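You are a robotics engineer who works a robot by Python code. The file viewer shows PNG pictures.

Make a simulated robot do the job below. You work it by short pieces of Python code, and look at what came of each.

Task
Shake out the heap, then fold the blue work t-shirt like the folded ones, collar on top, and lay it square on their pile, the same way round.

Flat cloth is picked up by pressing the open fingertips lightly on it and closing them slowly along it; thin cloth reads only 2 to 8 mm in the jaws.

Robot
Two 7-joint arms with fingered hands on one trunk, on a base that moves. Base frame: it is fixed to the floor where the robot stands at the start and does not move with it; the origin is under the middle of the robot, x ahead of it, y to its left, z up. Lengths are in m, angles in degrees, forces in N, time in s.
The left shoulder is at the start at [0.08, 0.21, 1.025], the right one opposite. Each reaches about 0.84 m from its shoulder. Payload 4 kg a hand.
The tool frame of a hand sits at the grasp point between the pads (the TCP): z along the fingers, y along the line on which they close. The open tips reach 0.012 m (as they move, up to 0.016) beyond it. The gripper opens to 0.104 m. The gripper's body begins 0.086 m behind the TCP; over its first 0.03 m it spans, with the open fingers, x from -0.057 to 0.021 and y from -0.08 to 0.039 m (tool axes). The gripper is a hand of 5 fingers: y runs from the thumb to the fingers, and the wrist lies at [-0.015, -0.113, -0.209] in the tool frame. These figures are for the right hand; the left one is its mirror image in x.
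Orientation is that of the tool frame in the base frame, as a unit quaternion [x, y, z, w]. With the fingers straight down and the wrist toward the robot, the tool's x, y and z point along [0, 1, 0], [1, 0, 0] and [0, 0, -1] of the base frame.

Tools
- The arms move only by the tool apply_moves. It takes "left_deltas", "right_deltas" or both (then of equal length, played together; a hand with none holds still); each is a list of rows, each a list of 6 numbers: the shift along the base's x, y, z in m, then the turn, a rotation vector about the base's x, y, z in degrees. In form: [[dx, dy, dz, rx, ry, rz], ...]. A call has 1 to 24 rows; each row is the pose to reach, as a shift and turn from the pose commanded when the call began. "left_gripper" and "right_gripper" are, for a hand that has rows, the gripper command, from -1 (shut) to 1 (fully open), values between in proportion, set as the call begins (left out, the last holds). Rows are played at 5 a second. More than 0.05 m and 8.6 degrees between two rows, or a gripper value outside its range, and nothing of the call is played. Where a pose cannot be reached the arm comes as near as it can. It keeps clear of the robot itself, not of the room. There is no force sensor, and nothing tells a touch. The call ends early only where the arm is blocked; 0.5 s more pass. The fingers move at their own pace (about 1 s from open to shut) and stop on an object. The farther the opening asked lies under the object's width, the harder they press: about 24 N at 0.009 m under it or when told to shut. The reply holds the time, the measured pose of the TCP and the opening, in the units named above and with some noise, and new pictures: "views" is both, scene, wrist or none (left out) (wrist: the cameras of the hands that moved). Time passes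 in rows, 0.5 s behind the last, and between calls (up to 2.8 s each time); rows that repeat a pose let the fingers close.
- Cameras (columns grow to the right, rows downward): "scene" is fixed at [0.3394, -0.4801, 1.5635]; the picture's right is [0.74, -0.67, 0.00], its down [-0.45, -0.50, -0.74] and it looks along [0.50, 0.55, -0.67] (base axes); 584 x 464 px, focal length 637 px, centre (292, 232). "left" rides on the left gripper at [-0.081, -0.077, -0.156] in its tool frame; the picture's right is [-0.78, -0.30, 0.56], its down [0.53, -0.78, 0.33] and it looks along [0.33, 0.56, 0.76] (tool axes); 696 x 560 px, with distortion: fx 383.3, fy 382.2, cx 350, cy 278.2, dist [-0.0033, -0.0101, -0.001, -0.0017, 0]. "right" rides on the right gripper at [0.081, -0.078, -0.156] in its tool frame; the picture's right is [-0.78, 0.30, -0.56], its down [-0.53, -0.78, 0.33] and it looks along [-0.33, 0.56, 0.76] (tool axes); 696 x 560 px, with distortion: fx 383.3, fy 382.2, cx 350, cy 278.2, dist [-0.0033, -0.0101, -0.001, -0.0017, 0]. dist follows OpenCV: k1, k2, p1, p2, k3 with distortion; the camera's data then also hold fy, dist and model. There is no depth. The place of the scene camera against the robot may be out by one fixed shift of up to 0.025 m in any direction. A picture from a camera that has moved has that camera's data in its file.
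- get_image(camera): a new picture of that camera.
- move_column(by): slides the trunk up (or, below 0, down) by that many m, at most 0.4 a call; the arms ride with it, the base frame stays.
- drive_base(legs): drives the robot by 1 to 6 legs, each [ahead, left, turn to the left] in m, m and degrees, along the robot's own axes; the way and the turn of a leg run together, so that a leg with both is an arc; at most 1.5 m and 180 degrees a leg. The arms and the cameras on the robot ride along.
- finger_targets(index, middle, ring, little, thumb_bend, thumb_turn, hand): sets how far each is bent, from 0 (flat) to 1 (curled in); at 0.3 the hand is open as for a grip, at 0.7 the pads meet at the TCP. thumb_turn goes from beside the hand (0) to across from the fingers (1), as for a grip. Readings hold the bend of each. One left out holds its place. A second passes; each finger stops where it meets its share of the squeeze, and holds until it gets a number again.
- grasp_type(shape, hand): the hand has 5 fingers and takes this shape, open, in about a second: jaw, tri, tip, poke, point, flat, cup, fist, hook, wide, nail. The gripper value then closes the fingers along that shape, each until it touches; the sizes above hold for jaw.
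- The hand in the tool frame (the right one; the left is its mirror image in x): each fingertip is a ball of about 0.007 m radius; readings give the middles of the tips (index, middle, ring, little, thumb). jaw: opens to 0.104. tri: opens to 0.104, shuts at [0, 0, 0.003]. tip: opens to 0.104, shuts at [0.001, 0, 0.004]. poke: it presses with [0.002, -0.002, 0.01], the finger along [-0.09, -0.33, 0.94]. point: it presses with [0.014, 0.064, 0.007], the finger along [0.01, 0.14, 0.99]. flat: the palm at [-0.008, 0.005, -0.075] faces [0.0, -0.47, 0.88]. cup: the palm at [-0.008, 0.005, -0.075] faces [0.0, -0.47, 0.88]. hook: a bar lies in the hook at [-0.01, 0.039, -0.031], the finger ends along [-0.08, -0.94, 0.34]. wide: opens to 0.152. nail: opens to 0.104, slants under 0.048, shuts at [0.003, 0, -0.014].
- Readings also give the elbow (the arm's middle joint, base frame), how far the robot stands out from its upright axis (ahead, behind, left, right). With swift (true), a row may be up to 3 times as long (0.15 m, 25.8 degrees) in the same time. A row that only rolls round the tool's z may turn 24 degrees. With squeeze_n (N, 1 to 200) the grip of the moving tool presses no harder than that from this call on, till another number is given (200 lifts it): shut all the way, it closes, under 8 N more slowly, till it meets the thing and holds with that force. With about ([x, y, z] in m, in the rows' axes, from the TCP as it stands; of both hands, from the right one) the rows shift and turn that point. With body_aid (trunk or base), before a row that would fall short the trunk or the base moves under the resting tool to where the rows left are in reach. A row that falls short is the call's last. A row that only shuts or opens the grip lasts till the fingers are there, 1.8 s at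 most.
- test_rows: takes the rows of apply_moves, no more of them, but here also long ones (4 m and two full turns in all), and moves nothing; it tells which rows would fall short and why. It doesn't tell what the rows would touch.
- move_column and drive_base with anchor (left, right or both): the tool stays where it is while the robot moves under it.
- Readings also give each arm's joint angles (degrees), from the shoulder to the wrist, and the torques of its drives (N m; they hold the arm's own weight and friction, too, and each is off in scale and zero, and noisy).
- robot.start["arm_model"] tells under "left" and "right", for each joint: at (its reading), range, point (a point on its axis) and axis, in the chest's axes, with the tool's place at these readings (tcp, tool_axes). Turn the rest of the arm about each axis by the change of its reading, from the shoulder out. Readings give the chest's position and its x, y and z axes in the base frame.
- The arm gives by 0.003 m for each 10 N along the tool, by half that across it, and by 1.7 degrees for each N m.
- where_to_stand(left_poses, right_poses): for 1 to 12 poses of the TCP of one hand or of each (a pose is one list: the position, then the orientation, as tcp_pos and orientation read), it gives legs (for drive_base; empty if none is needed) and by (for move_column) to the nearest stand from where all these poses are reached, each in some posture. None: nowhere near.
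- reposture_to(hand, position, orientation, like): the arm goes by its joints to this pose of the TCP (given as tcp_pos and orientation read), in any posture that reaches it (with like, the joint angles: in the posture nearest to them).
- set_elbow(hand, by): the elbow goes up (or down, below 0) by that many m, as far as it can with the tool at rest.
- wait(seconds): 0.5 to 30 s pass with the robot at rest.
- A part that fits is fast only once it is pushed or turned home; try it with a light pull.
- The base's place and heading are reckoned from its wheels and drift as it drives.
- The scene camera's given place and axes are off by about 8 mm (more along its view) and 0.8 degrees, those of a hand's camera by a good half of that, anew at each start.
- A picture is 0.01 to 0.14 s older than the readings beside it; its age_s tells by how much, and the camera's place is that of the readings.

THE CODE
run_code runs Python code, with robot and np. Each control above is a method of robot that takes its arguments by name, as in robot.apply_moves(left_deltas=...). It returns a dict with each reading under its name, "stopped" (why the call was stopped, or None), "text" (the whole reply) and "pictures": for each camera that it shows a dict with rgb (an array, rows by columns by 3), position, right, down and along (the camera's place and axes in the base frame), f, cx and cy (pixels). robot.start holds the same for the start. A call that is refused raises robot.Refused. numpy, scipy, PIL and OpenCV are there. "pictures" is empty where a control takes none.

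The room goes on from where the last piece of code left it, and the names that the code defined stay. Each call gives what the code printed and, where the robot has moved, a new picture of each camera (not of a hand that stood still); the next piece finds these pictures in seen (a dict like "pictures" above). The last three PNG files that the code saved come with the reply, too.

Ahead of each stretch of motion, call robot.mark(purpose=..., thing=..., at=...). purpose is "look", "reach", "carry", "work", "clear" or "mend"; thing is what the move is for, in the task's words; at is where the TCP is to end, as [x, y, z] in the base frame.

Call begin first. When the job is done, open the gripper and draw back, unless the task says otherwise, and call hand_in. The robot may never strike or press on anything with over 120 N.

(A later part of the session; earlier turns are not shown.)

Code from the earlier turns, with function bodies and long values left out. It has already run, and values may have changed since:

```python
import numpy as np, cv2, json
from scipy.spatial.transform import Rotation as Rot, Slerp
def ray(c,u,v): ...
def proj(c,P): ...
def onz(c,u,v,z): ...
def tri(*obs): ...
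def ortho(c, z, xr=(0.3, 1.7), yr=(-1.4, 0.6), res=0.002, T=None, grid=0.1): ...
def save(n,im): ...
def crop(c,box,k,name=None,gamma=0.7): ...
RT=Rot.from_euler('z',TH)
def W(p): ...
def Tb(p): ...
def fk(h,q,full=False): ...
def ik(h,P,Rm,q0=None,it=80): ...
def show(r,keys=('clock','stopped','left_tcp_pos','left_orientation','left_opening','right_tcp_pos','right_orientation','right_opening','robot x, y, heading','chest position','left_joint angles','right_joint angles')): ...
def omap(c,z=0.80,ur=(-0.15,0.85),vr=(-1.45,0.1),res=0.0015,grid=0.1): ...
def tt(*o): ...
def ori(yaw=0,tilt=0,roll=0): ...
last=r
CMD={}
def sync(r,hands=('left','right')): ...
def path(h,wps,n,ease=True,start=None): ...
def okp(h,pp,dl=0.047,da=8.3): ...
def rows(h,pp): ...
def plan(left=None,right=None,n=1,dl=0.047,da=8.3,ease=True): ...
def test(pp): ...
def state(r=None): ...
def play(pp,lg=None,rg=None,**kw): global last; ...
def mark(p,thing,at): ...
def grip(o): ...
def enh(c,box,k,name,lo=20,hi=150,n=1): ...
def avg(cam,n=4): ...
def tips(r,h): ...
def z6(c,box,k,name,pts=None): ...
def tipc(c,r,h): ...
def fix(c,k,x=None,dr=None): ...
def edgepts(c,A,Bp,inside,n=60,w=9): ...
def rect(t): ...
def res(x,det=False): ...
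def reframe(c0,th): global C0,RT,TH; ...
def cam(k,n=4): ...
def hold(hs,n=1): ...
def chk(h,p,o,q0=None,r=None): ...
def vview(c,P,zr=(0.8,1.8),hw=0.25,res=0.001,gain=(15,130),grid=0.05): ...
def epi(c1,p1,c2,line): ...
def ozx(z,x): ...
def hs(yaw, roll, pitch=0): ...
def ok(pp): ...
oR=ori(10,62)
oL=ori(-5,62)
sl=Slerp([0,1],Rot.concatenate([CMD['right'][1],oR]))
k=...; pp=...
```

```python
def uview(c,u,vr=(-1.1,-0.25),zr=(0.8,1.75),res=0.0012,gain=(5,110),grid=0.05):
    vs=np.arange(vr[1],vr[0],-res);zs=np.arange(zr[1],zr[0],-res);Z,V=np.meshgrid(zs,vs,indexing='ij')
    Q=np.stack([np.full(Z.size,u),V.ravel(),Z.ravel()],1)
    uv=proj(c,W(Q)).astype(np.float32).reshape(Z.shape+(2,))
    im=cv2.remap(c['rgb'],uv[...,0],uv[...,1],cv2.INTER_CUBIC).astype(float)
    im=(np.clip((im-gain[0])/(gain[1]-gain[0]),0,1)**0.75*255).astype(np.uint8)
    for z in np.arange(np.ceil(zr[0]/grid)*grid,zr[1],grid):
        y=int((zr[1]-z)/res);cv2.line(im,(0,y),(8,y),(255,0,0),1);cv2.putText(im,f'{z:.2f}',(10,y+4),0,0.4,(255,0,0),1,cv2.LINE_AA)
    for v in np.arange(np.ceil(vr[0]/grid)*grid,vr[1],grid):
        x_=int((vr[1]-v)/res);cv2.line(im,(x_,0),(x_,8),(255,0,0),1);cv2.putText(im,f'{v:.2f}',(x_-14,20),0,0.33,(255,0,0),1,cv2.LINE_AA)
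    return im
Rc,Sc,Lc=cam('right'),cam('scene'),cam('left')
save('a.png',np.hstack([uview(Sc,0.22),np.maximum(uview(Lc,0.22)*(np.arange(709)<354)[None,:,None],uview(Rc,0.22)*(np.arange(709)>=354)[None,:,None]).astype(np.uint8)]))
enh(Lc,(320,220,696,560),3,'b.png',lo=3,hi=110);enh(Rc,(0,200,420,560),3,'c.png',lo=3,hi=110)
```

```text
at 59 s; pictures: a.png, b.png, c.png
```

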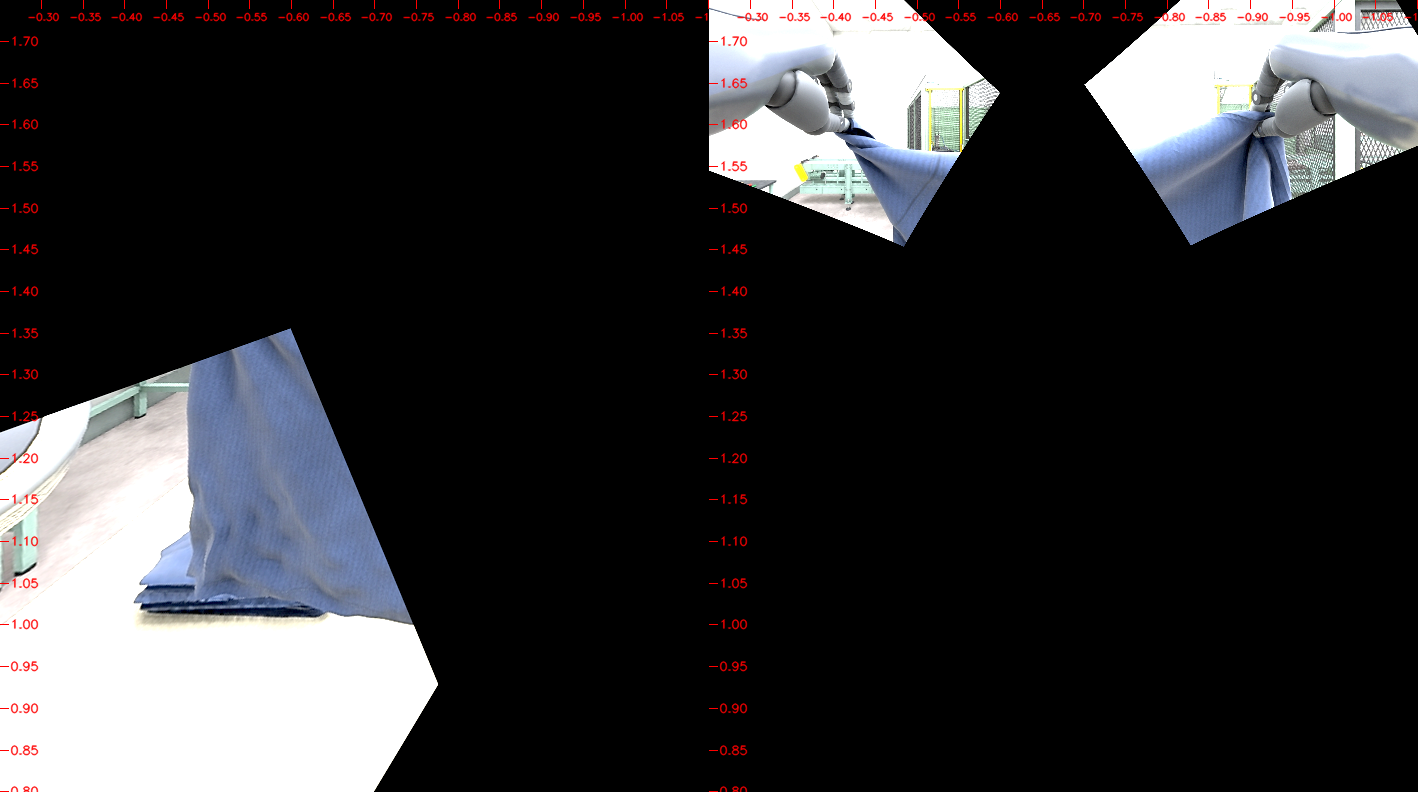

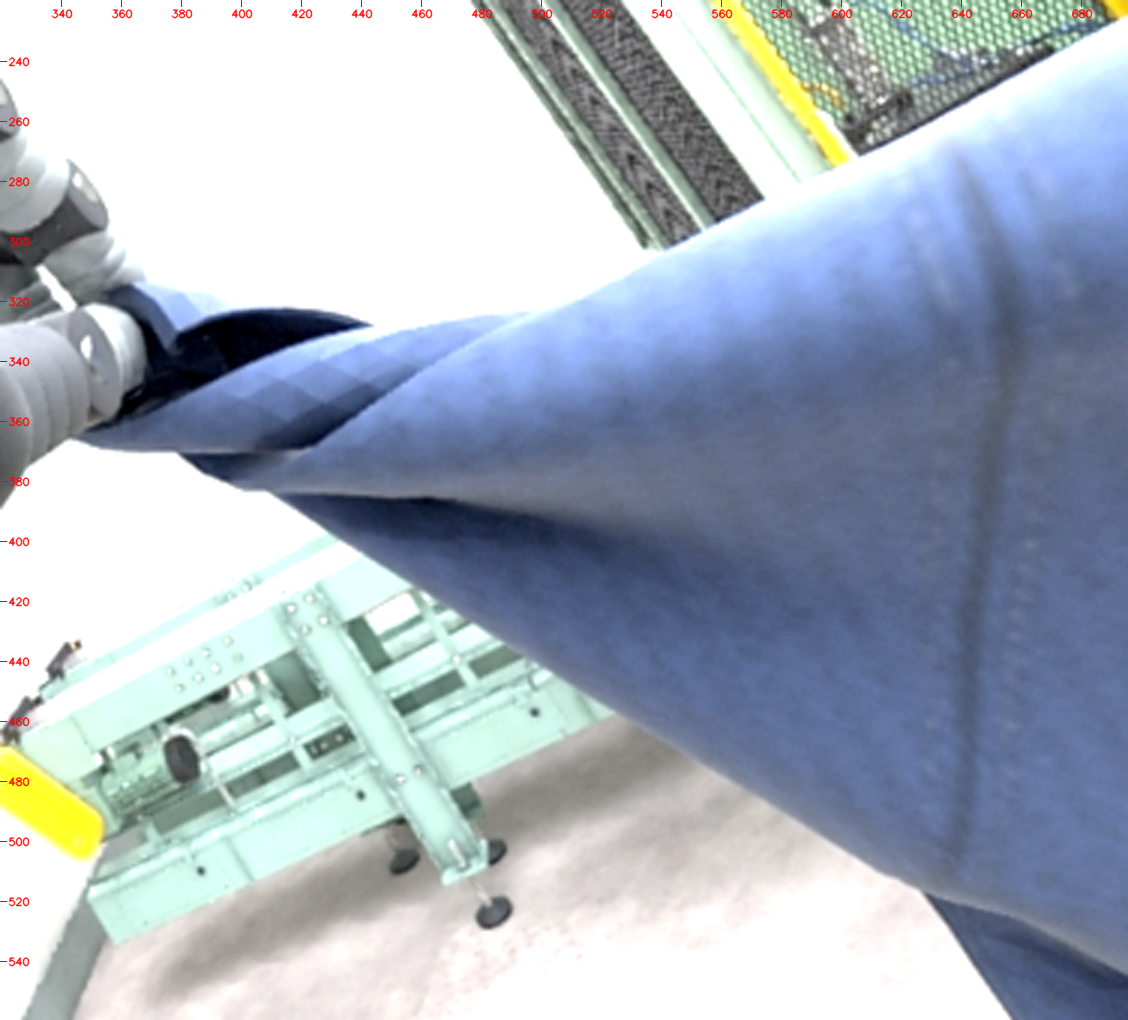

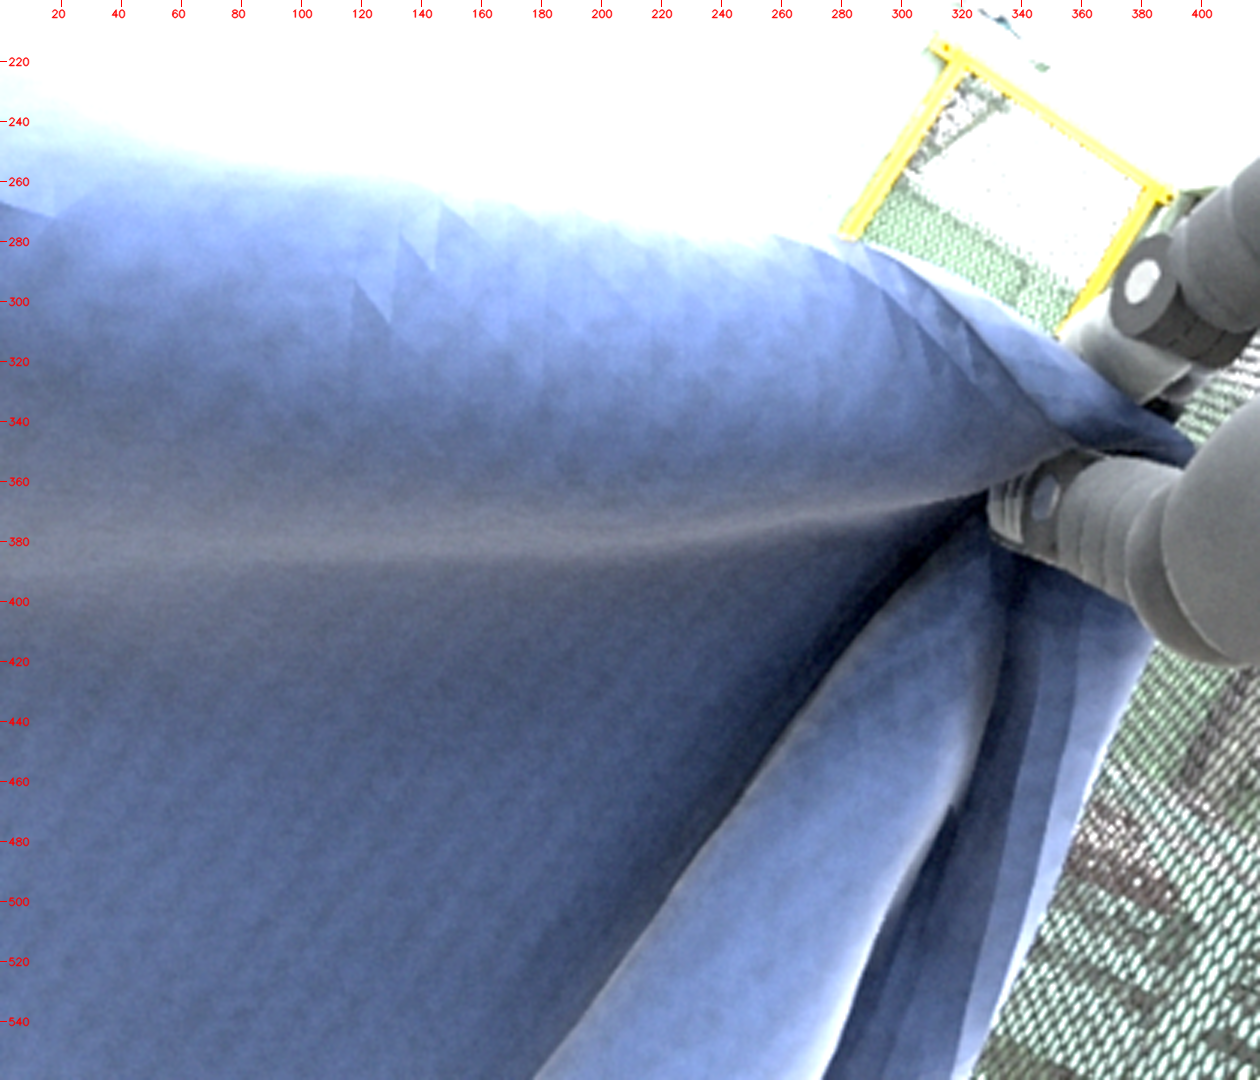

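```python
def hsl(yaw,roll,pitch=0): return ori(yaw,90-pitch,-roll)
oL=hsl(-50,60,15)
pp=plan(left=[([0.24,-0.50,1.30],oL)],right=[([0.27,-0.70,1.67],ori(12,66))],n=12)
k=ok(pp);print(k,len(pp['left']))
for h in pp: print(h,chk(h,*pp[h][-1]))
el=chk('right',*pp['right'][-1])[4];print(proj(Sc,W(el)),proj(Sc,W([0.25,-0.65,1.25])))
pq=plan(left=[([0.24,-0.50,1.30],oL),([0.11,-0.36,1.27],hsl(-58,75,10))],right=[([0.27,-0.70,1.67],ori(12,66))],n=12);print(ok(pq))
```

```text
(True, 'every row is in reach') 12
left (array([-40.,  56.,  73., 110.,  28., -76.,  -8.]), np.float64(0.0), np.float64(0.0), 'elbow', array([-0.1 , -0.63,  1.15]))
right (array([ -2., 103., -23.,  70.,  11., -66.,  21.]), np.float64(0.0), np.float64(0.0), 'elbow', array([ 0.02, -0.88,  1.37]))
[[759.9837 322.9799]] [[616.2426 137.8643]]
(True, 'every row is in reach')
at 59 s; pictures: scene
```

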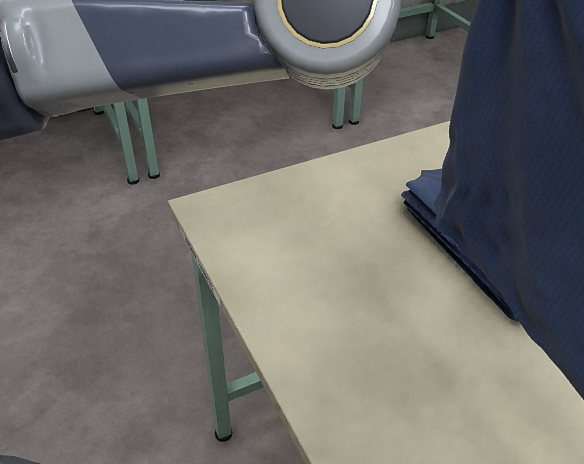

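```python
pp=plan(left=[([0.21,-0.45,1.30],oL)],right=[([0.23,-0.645,1.66],ori(22,66))],n=12)
k=ok(pp);print(k)
if k[0]:
    mark('work','shake out the heap',[0.21,-0.45,1.30]);play(pp)
    o2=hsl(-58,75,10)
    pq=plan(left=[([0.205,-0.445,1.30],oL,0.3),([0.09,-0.33,1.27],o2,1)],n=9);k=ok(pq);print(k)
    if k[0]:
        mark('clear','sleeve of the blue work t-shirt',[0.09,-0.33,1.27]);play(pq,lg=grip(0.08))
    state()
```

```text
(True, 'every row is in reach')
(True, 'every row is in reach')
left tcp [ 0.0875 -0.3264  1.2699] cmd [ 0.09 -0.33  1.27] open 0.08 q [6.3, 44.3, 69.7, 112.0, 58.1, -115.7, 15.8]
right tcp [ 0.2282 -0.6416  1.6607] cmd [ 0.23  -0.645  1.66 ] open 0.0 q [11.5, 111.4, -42.4, 76.2, 31.6, -60.5, 40.5]
chest [-0.3524 -0.6623  1.3248] clock 65.6 stopped None
at 66 s; pictures: scene, right, left
```

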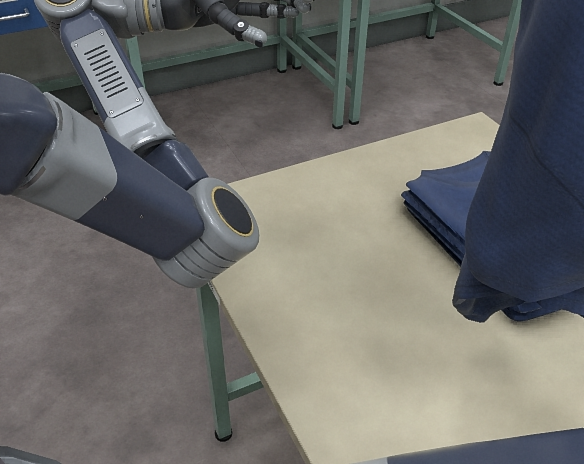

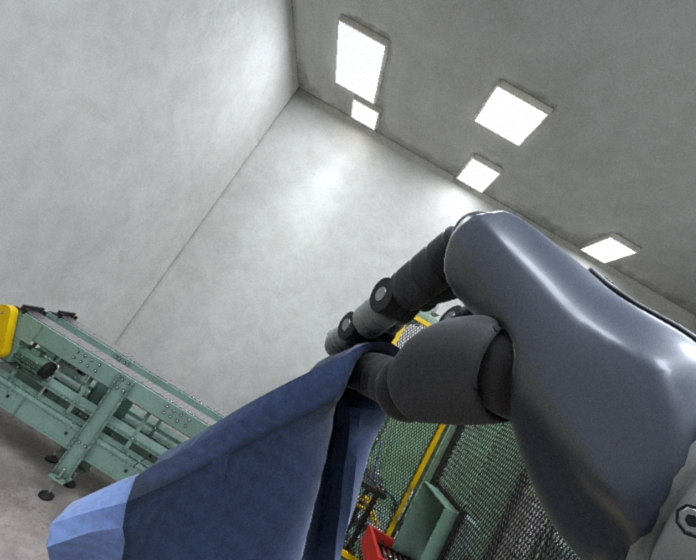

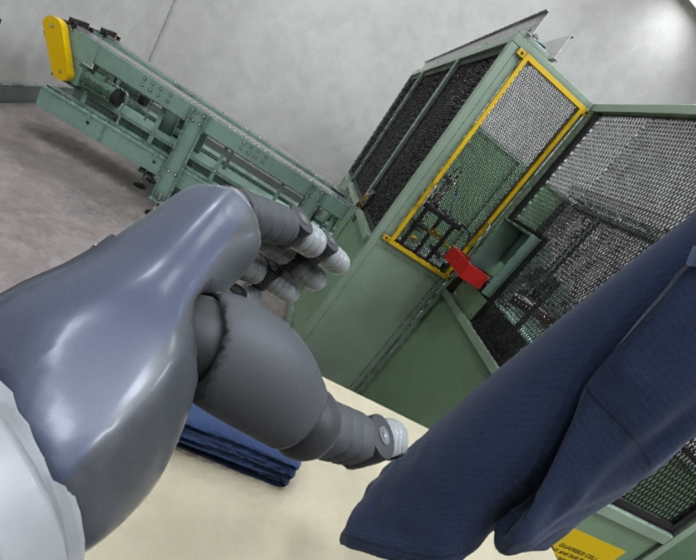

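```python
print(last['right_fingertips'],last['right_bend'])
Rc,Sc,Lc=cam('right'),cam('scene'),cam('left')
enh(Lc,(440,200,696,560),3,'a.png',lo=3,hi=80);enh(Sc,(430,0,584,330),3,'b.png',lo=8,hi=90);z6(Rc,(280,250,460,440),5,'c.png');
print(Tb(Lc['position']))
```

```text
[[0.0083, 0.004, 0.0054], [-0.0071, 0.004, 0.0052], [-0.0264, 0.0003, 0.0004], [-0.0417, 0.0021, -0.0122], [0.0011, -0.005, 0.0042]] [0.68, 0.7, 0.72, 0.72, 0.7, 1.0]
[-0.0665 -0.2619  1.3501]
at 69 s; pictures: a.png, b.png, c.png
```

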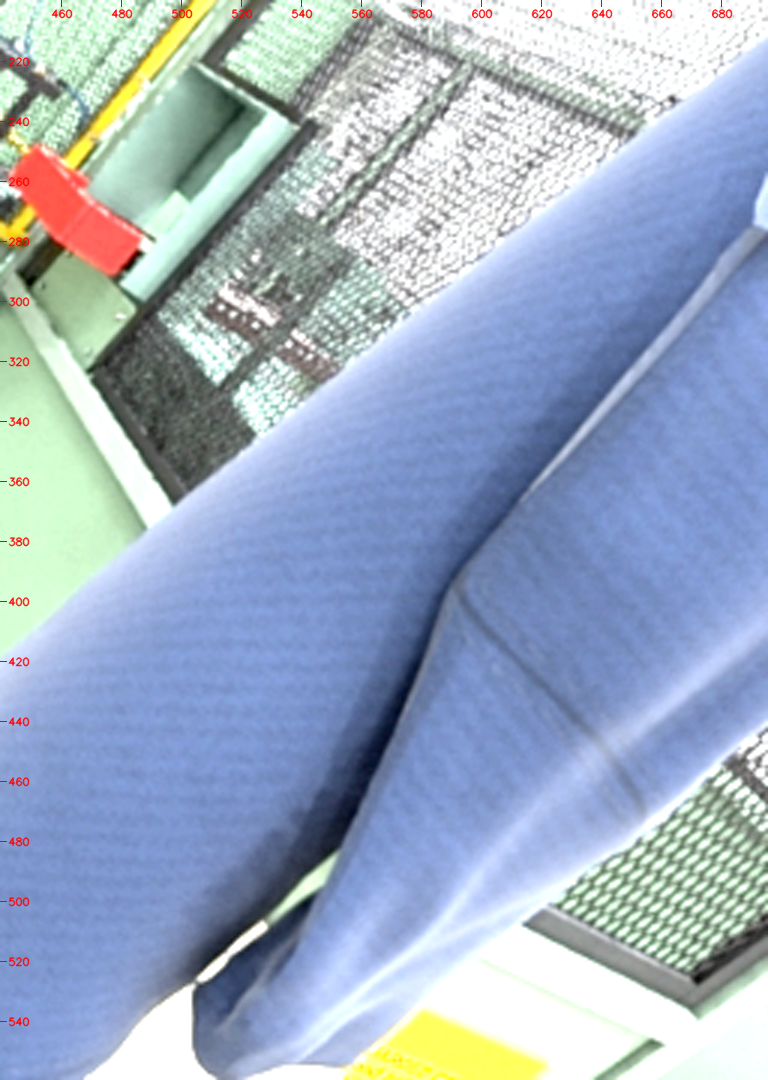

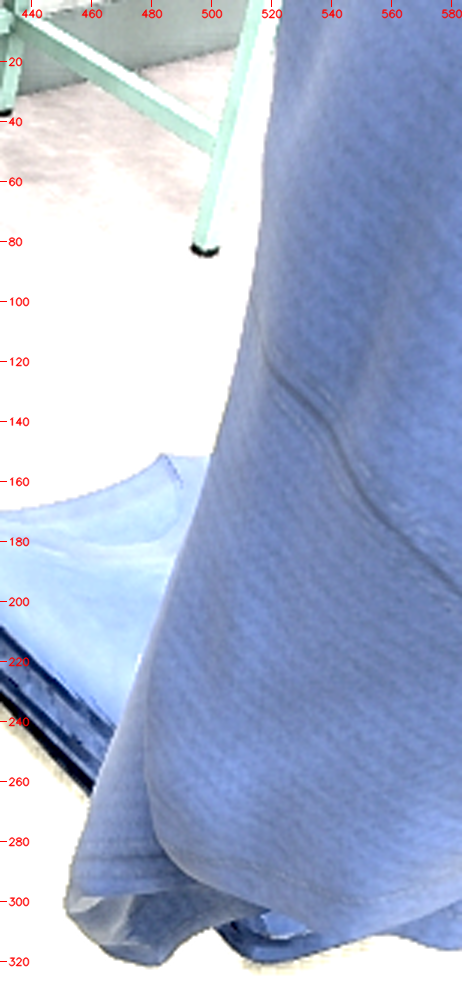

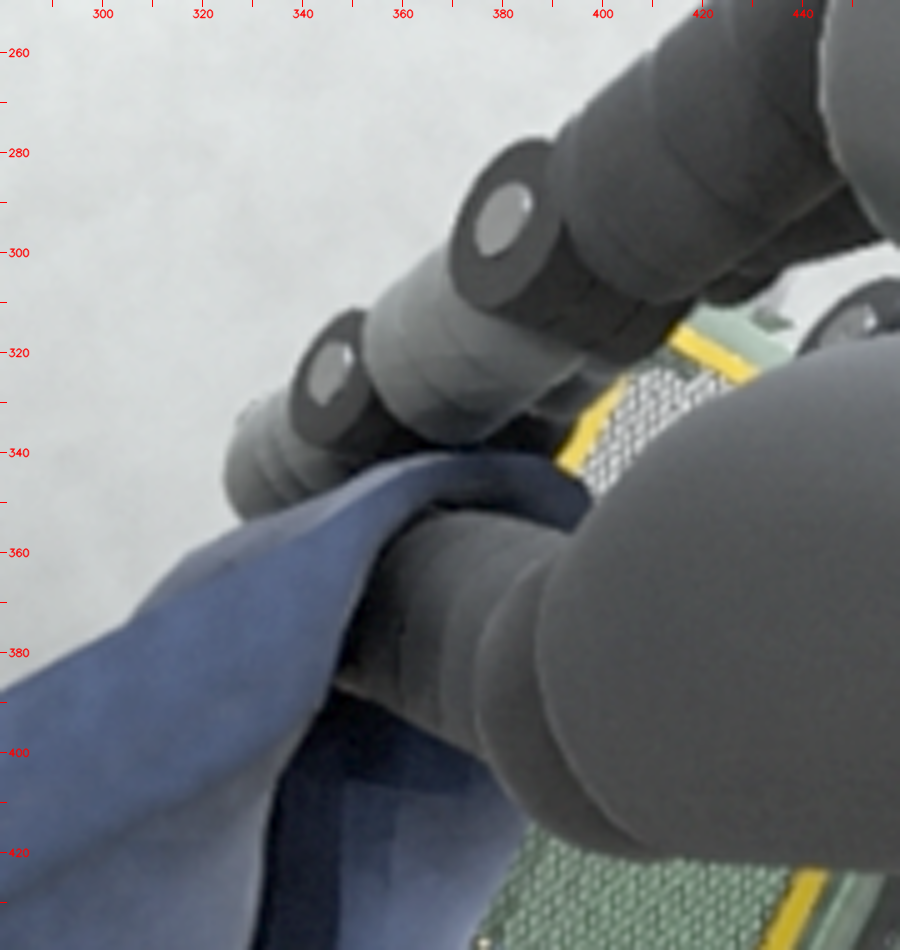

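```python
o_,d_=ray(Lc,591,397)
for t_ in (0.36,0.40,0.44,0.48,0.52): 
    p=o_+d_*t_;print(t_,Tb(p),proj(Sc,p).round(),np.linalg.norm(Tb(p)-CMD['right'][0]).round(3))
print('armhole far end',epi(Lc,(656,472),Sc,[(518,120),(540,141),(553,168),(584,197)]))
print('armhole crest',epi(Lc,(640,447),Sc,[(510,110),(518,120),(540,141),(553,168),(584,197)]))
print('armhole mid',epi(Sc,(518,120),Lc,[(591,397),(640,447),(656,472)]))
print('sleeve bottom',tt((Lc,517,559),(Sc,483,320)))
print('hem corner',tt((Lc,341,543),(Sc,452,302)))
```

```text
0.36 [ 0.1514 -0.5427  1.2931] [[455.  62.]] 0.389
0.4 [ 0.1756 -0.5739  1.2867] [[499.  78.]] 0.384
0.44 [ 0.1998 -0.6051  1.2804] [[544.  95.]] 0.383
0.48 [ 0.224  -0.6364  1.2741] [[591. 113.]] 0.386
0.52 [ 0.2482 -0.6676  1.2677] [[639. 131.]] 0.393
armhole far end ((array([ 0.1526, -0.6692,  1.2658]), [0.0, 0.0]), array([551., 163.]))
armhole crest ((array([ 0.1554, -0.6324,  1.2774]), [0.0, 0.0]), array([525., 126.]))
armhole mid ((array([ 0.1552, -0.6243,  1.2788]), [0.0, 0.0]), array([636., 443.]))
sleeve bottom (array([ 0.1502, -0.6624,  1.091 ]), [0.0144, 0.0144])
hem corner (array([ 0.2225, -0.5429,  0.9492]), [0.002, 0.002])
at 69 s; pictures: none, as the robot has not moved
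```

```python
oL=hsl(-62,88,0);z_=oL.apply([0,0,1]);Jg=np.array([0.20,-0.59,1.283])
pp=plan(left=[(Jg-z_*0.13,oL)],right=[([0.25,-0.605,1.66],ori(66,66))],n=12)
k=ok(pp);print(k)
for h in pp: print(h,chk(h,*pp[h][-1]))
if k[0]:
    mark('reach','other shoulder of the blue work t-shirt',Jg);play(pp,lg=grip(0.065));state()
```

```text
(True, 'every row is in reach')
left (array([-17.,  21.,  50., 124.,  55., -77.,  44.]), np.float64(0.0), np.float64(0.0), 'elbow', array([-0.19, -0.5 ,  1.04]))
right (array([ -2., 105.,  -9.,  41.,  82., -59., -32.]), np.float64(0.0), np.float64(0.0), 'elbow', array([ 0.02, -0.87,  1.38]))
left tcp [ 0.1372 -0.473   1.2833] cmd [ 0.139  -0.4752  1.283 ] open 0.0653 q [-25.6, 26.3, 63.2, 124.3, 53.7, -83.4, 40.6]
right tcp [ 0.2485 -0.6026  1.6612] cmd [ 0.25  -0.605  1.66 ] open 0.0 q [2.6, 106.3, -21.3, 42.8, 93.7, -53.7, -30.1]
chest [-0.3515 -0.6636  1.3248] clock 72.8 stopped None
at 73 s; pictures: scene, right, left
```

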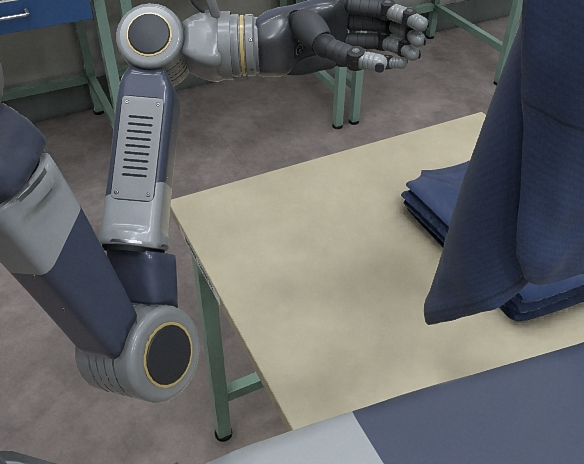

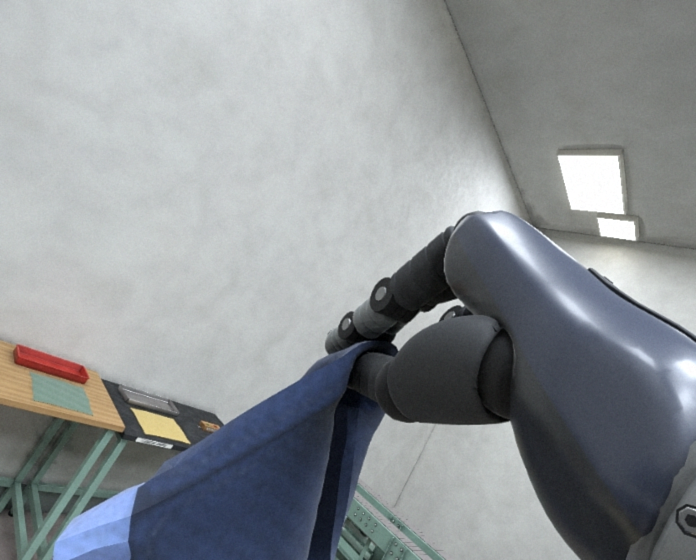

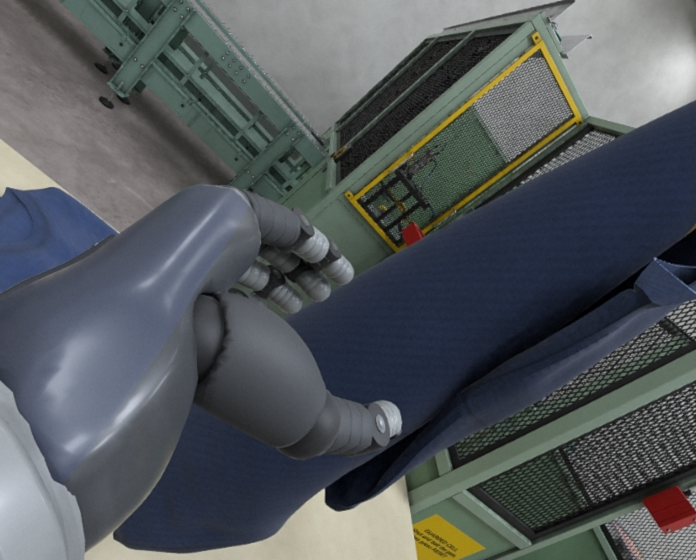

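```python
Sc,Lc=cam('scene'),cam('left')
enh(Lc,(380,250,696,500),4,'a.png',lo=3,hi=80);enh(Sc,(450,0,584,200),5,'b.png',lo=8,hi=90)
print(Tb(Lc['position']))
```

```text
[-0.0051 -0.3796  1.3587]
at 74 s; pictures: a.png, b.png
```

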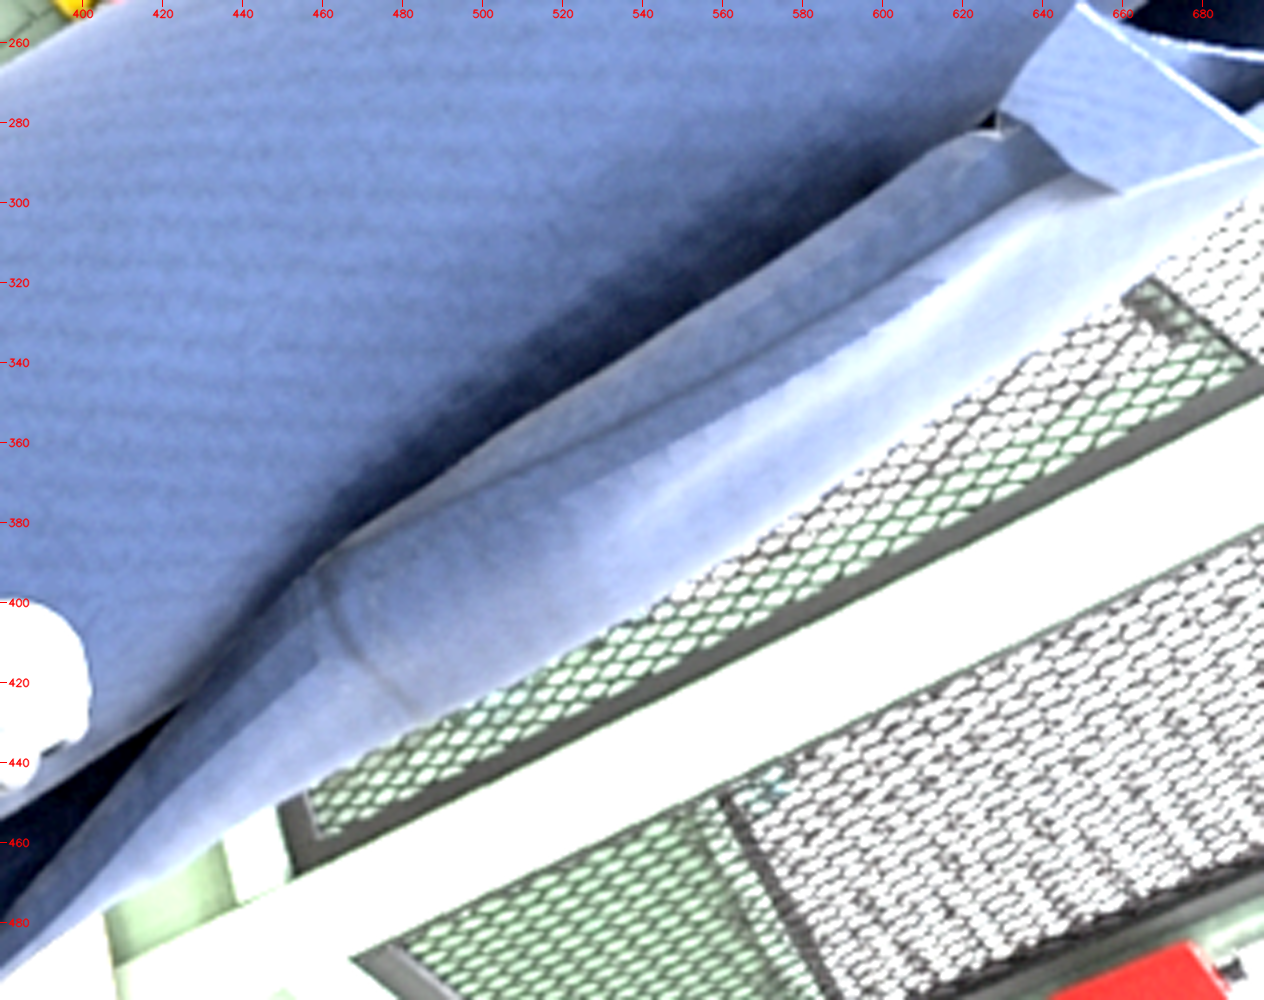

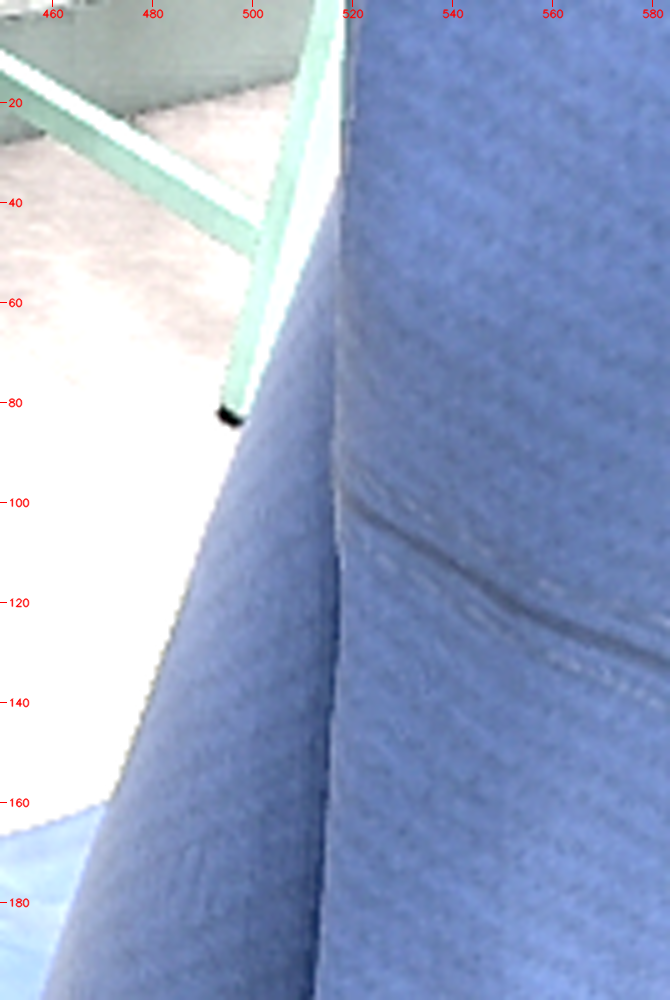

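```python
print('junction',tt((Lc,459,391),(Sc,517,98)))
print('armhole',epi(Lc,(484,428),Sc,[(517,98),(555,122),(584,132)]))
print('armhole',epi(Lc,(466,412),Sc,[(517,98),(555,122),(584,132)]))
print('seam up',epi(Lc,(540,353),Sc,[(517,98),(518,0)]))
o_,d_=ray(Lc,459,391);print('ray dir',RT.inv().apply(d_))
# silhouette of the body panel in both views
print('panel left sil',epi(Sc,(492,100),Lc,[(300,310),(400,255),(520,190),(696,105)]))
print('panel sil2',epi(Sc,(505,63),Lc,[(300,310),(400,255),(520,190),(696,105)]))
```

```text
junction (array([ 0.1835, -0.5932,  1.2807]), [0.0047, 0.0047])
armhole ((array([ 0.1751, -0.6261,  1.2818]), [0.0, 0.0]), array([540., 112.]))
armhole ((array([ 0.1745, -0.6014,  1.2814]), [0.0, 0.0]), array([518.,  99.]))
seam up ((array([ 0.1711, -0.582 ,  1.3459]), [0.0003, 0.0003]), array([518.,  17.]))
ray dir [ 0.6462 -0.7209 -0.2504]
panel left sil ((array([ 0.253 , -0.4978,  1.2092]), [0.0024, 0.0024]), array([300., 310.]))
panel sil2 ((array([ 0.2526, -0.5025,  1.2517]), [0.0001, 0.0001]), array([341., 288.]))
at 74 s; pictures: none, as the robot has not moved
```

```python
oL=hsl(-70,90,0);z_=oL.apply([0,0,1]);g=np.array([0.188,-0.615,1.288])
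pp=plan(left=[(g-z_*0.06,oL),(g,oL)],n=7)
k=ok(pp);print(k)
if k[0]:
    mark('reach','other shoulder of the blue work t-shirt',g);play(pp,lg=grip(0.054));state()
```

```text
(True, 'every row is in reach')
left tcp [ 0.1858 -0.6132  1.2887] cmd [ 0.188 -0.615  1.288] open 0.0539 q [-42.9, 31.0, 52.1, 116.5, 36.8, -68.1, 45.6]
right tcp [ 0.2485 -0.6035  1.661 ] cmd [ 0.25  -0.605  1.66 ] open 0.0 q [2.7, 106.3, -21.4, 42.9, 93.6, -53.6, -29.9]
chest [-0.3516 -0.664   1.3246] clock 76.1 stopped None
at 76 s; pictures: scene, left
```

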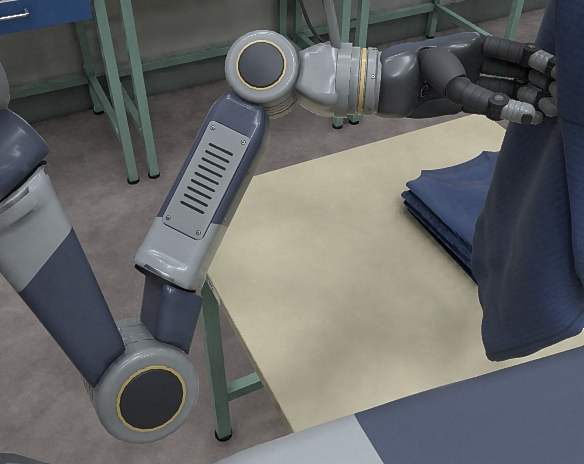

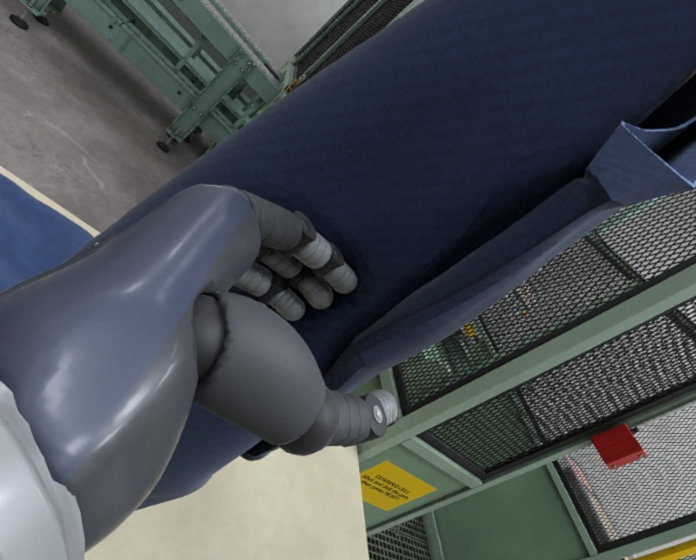

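```python
Sc,Lc=cam('scene'),cam('left')
enh(Lc,(260,230,520,470),4,'a.png',lo=3,hi=80);enh(Sc,(470,20,584,200),6,'b.png',lo=8,hi=90)
print(proj(Lc,W(CMD['left'][0])),proj(Sc,W(CMD['left'][0])))
```

```text
[[351.5748 339.1811]] [[544.1051  95.7453]]
at 79 s; pictures: a.png, b.png
```

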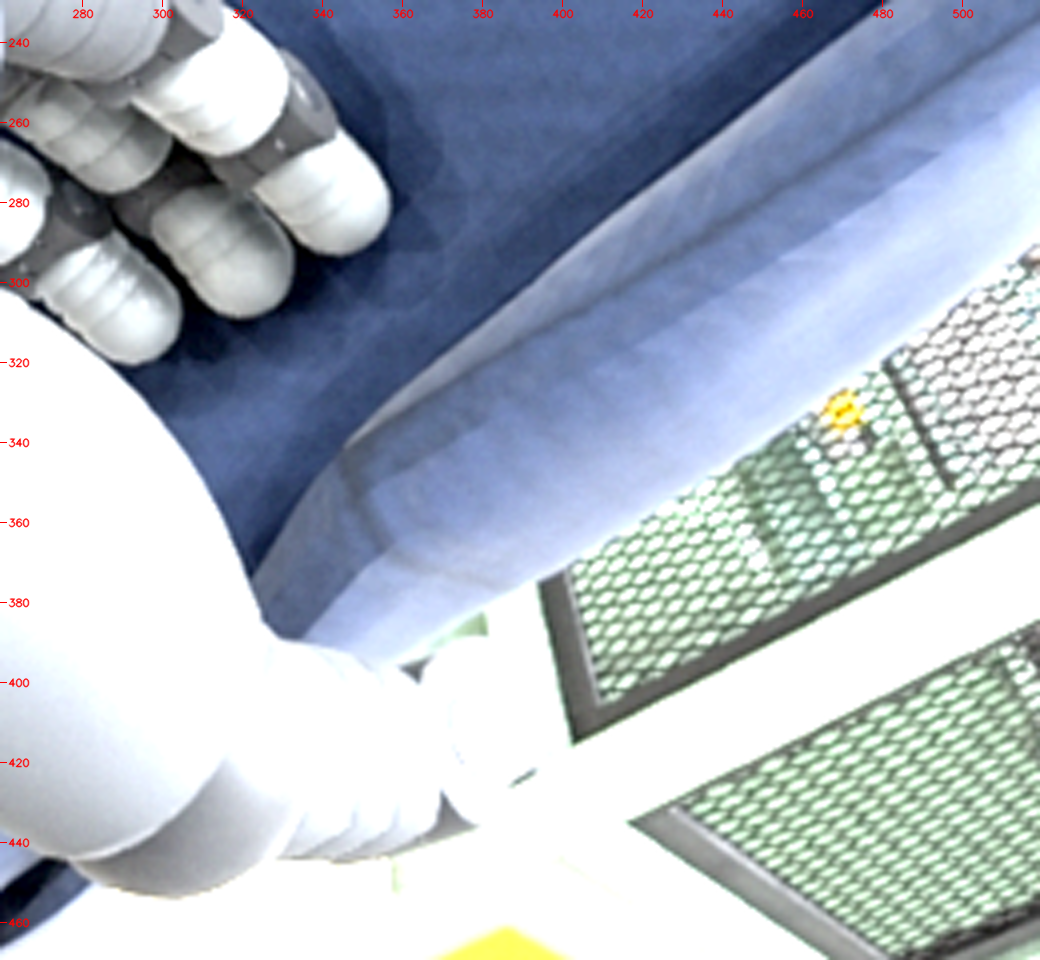

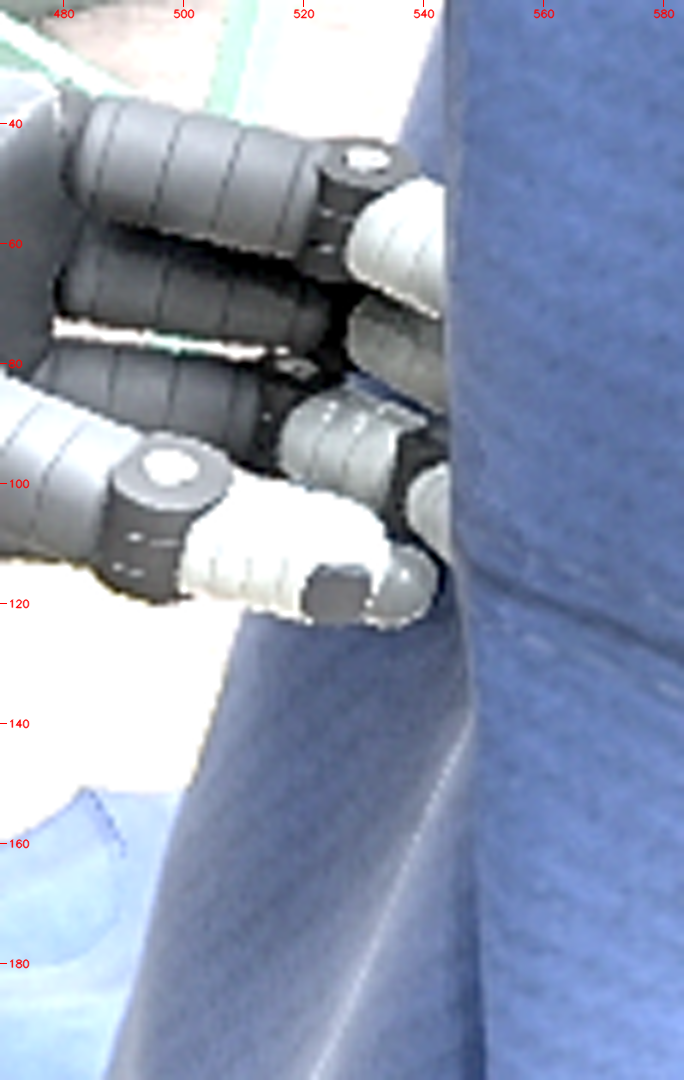

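```python
y_=oL.apply([0,1,0]);g2=g-0.009*y_+0.022*z_
pp=plan(left=[(g2,oL)],n=4)
mark('reach','other shoulder of the blue work t-shirt',g2);play(pp,lg=grip(0.04));state()
```

```text
left tcp [ 0.1852 -0.6367  1.2881] cmd [ 0.1871 -0.6388  1.288 ] open 0.0399 q [-46.8, 30.4, 50.9, 116.4, 33.2, -64.3, 47.7]
right tcp [ 0.2486 -0.6037  1.661 ] cmd [ 0.25  -0.605  1.66 ] open 0.0 q [2.7, 106.3, -21.4, 42.9, 93.6, -53.6, -29.9]
chest [-0.3517 -0.6642  1.3246] clock 80.3 stopped None
at 80 s; pictures: scene, left
```

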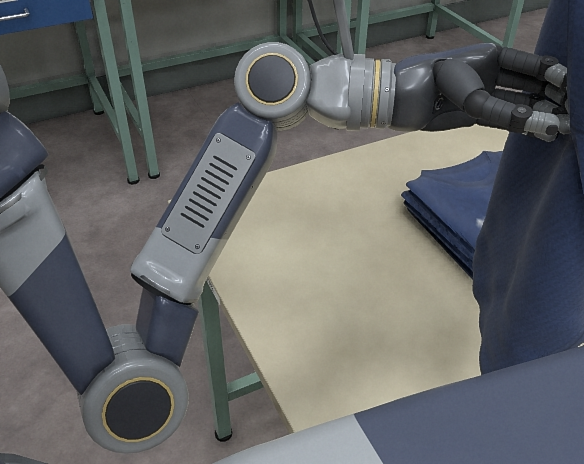

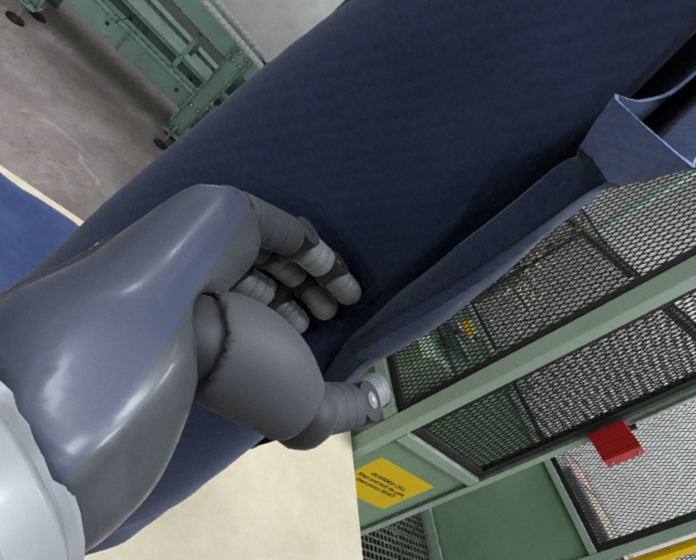

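```python
Sc,Lc=cam('scene'),cam('left')
enh(Lc,(260,230,520,470),4,'a.png',lo=3,hi=80);enh(Sc,(470,20,584,200),6,'b.png',lo=8,hi=90)
print(proj(Lc,W(CMD['left'][0])),proj(Sc,W(CMD['left'][0])),proj(Sc,tips(last,'left')))
```

```text
[[351.7287 339.2732]] [[564.2077 109.5634]] [[582.4554  90.5698]
 [575.7702 110.319 ]
 [566.315  125.8223]
 [549.8654 133.6089]
 [548.1442 123.213 ]]
at 83 s; pictures: a.png, b.png
```

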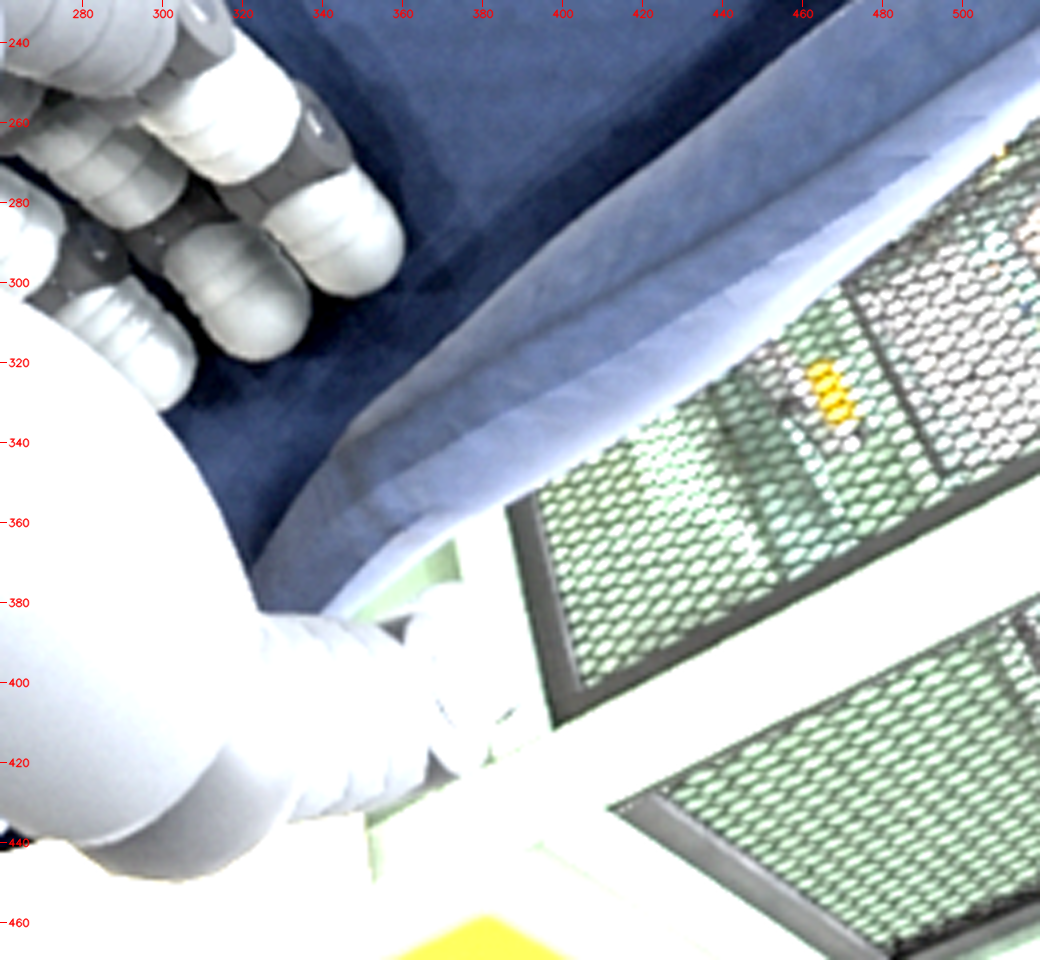

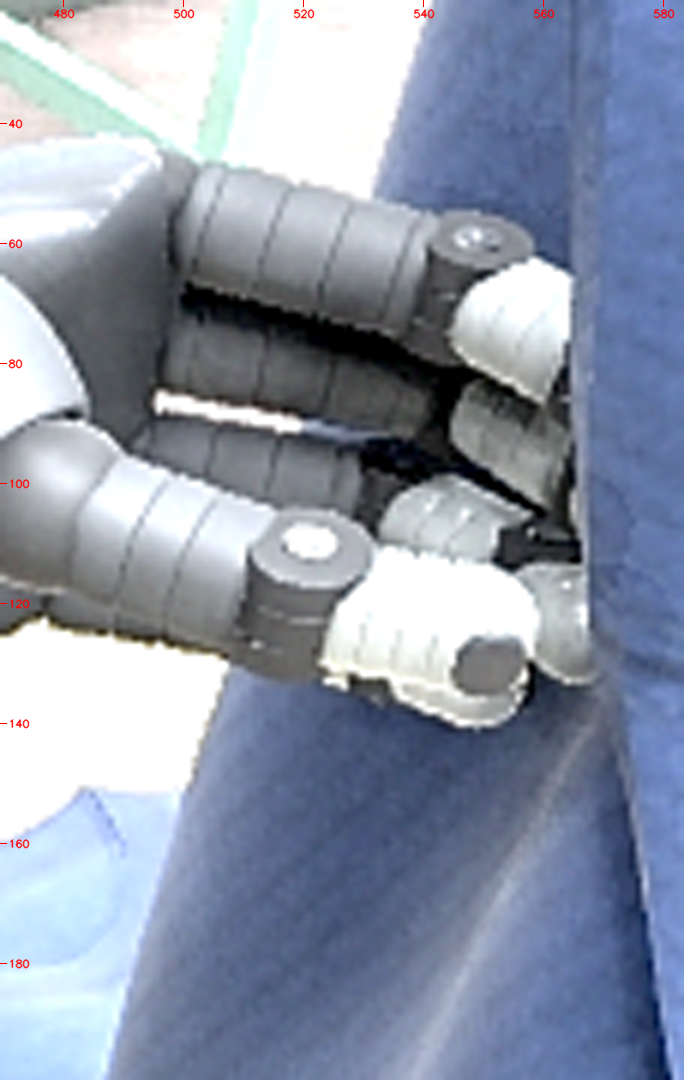

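```python
F=CMD['left'][0]+0.027*y_
o3=hsl(-41,90,0);g3=F-0.031*o3.apply([0,1,0])
sl=Slerp([0,1],Rot.concatenate([oL,o3]))
pp=plan(left=[(F-0.029*sl(0.5).apply([0,1,0]),sl(0.5)),(g3,o3)],n=6)
print(F,g3,ok(pp),chk('left',g3,o3))
```

```text
[ 0.2124 -0.6295  1.288 ] [ 0.1921 -0.6529  1.288 ] (True, 'every row is in reach') (array([-68.,  27.,  42., 117., -35., -45.,  97.]), np.float64(0.0), np.float64(0.0), 'elbow', array([-0.24, -0.57,  1.05]))
at 83 s; pictures: scene
```

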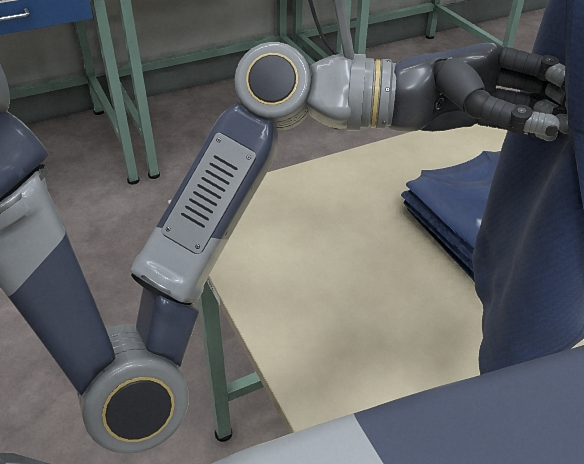

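```python
mark('reach','other shoulder of the blue work t-shirt',g3);play(pp,lg=grip(0.048));state()
Sc,Lc=cam('scene'),cam('left')
enh(Lc,(260,230,520,470),4,'a.png',lo=3,hi=80);enh(Sc,(470,20,584,200),6,'b.png',lo=8,hi=90)
print(proj(Lc,W(CMD['left'][0])),proj(Sc,W(CMD['left'][0])),proj(Sc,tips(last,'left')))
```

```text
left tcp [ 0.1899 -0.6515  1.2883] cmd [ 0.1921 -0.6529  1.288 ] open 0.0479 q [-82.3, 35.4, 61.9, 118.0, -30.6, -39.0, 82.2]
right tcp [ 0.2486 -0.6042  1.661 ] cmd [ 0.25  -0.605  1.66 ] open 0.0 q [2.7, 106.1, -21.4, 43.1, 93.6, -53.6, -29.9]
chest [-0.3521 -0.6646  1.3256] clock 84.4 stopped None
[[353.3273 341.2237]] [[582.1381 116.5906]] [[582.9333  92.3938]
 [577.0721 109.3227]
 [566.4698 125.6124]
 [547.2573 136.7457]
 [585.296  138.1677]]
at 85 s; pictures: scene, left, a.png, b.png
```

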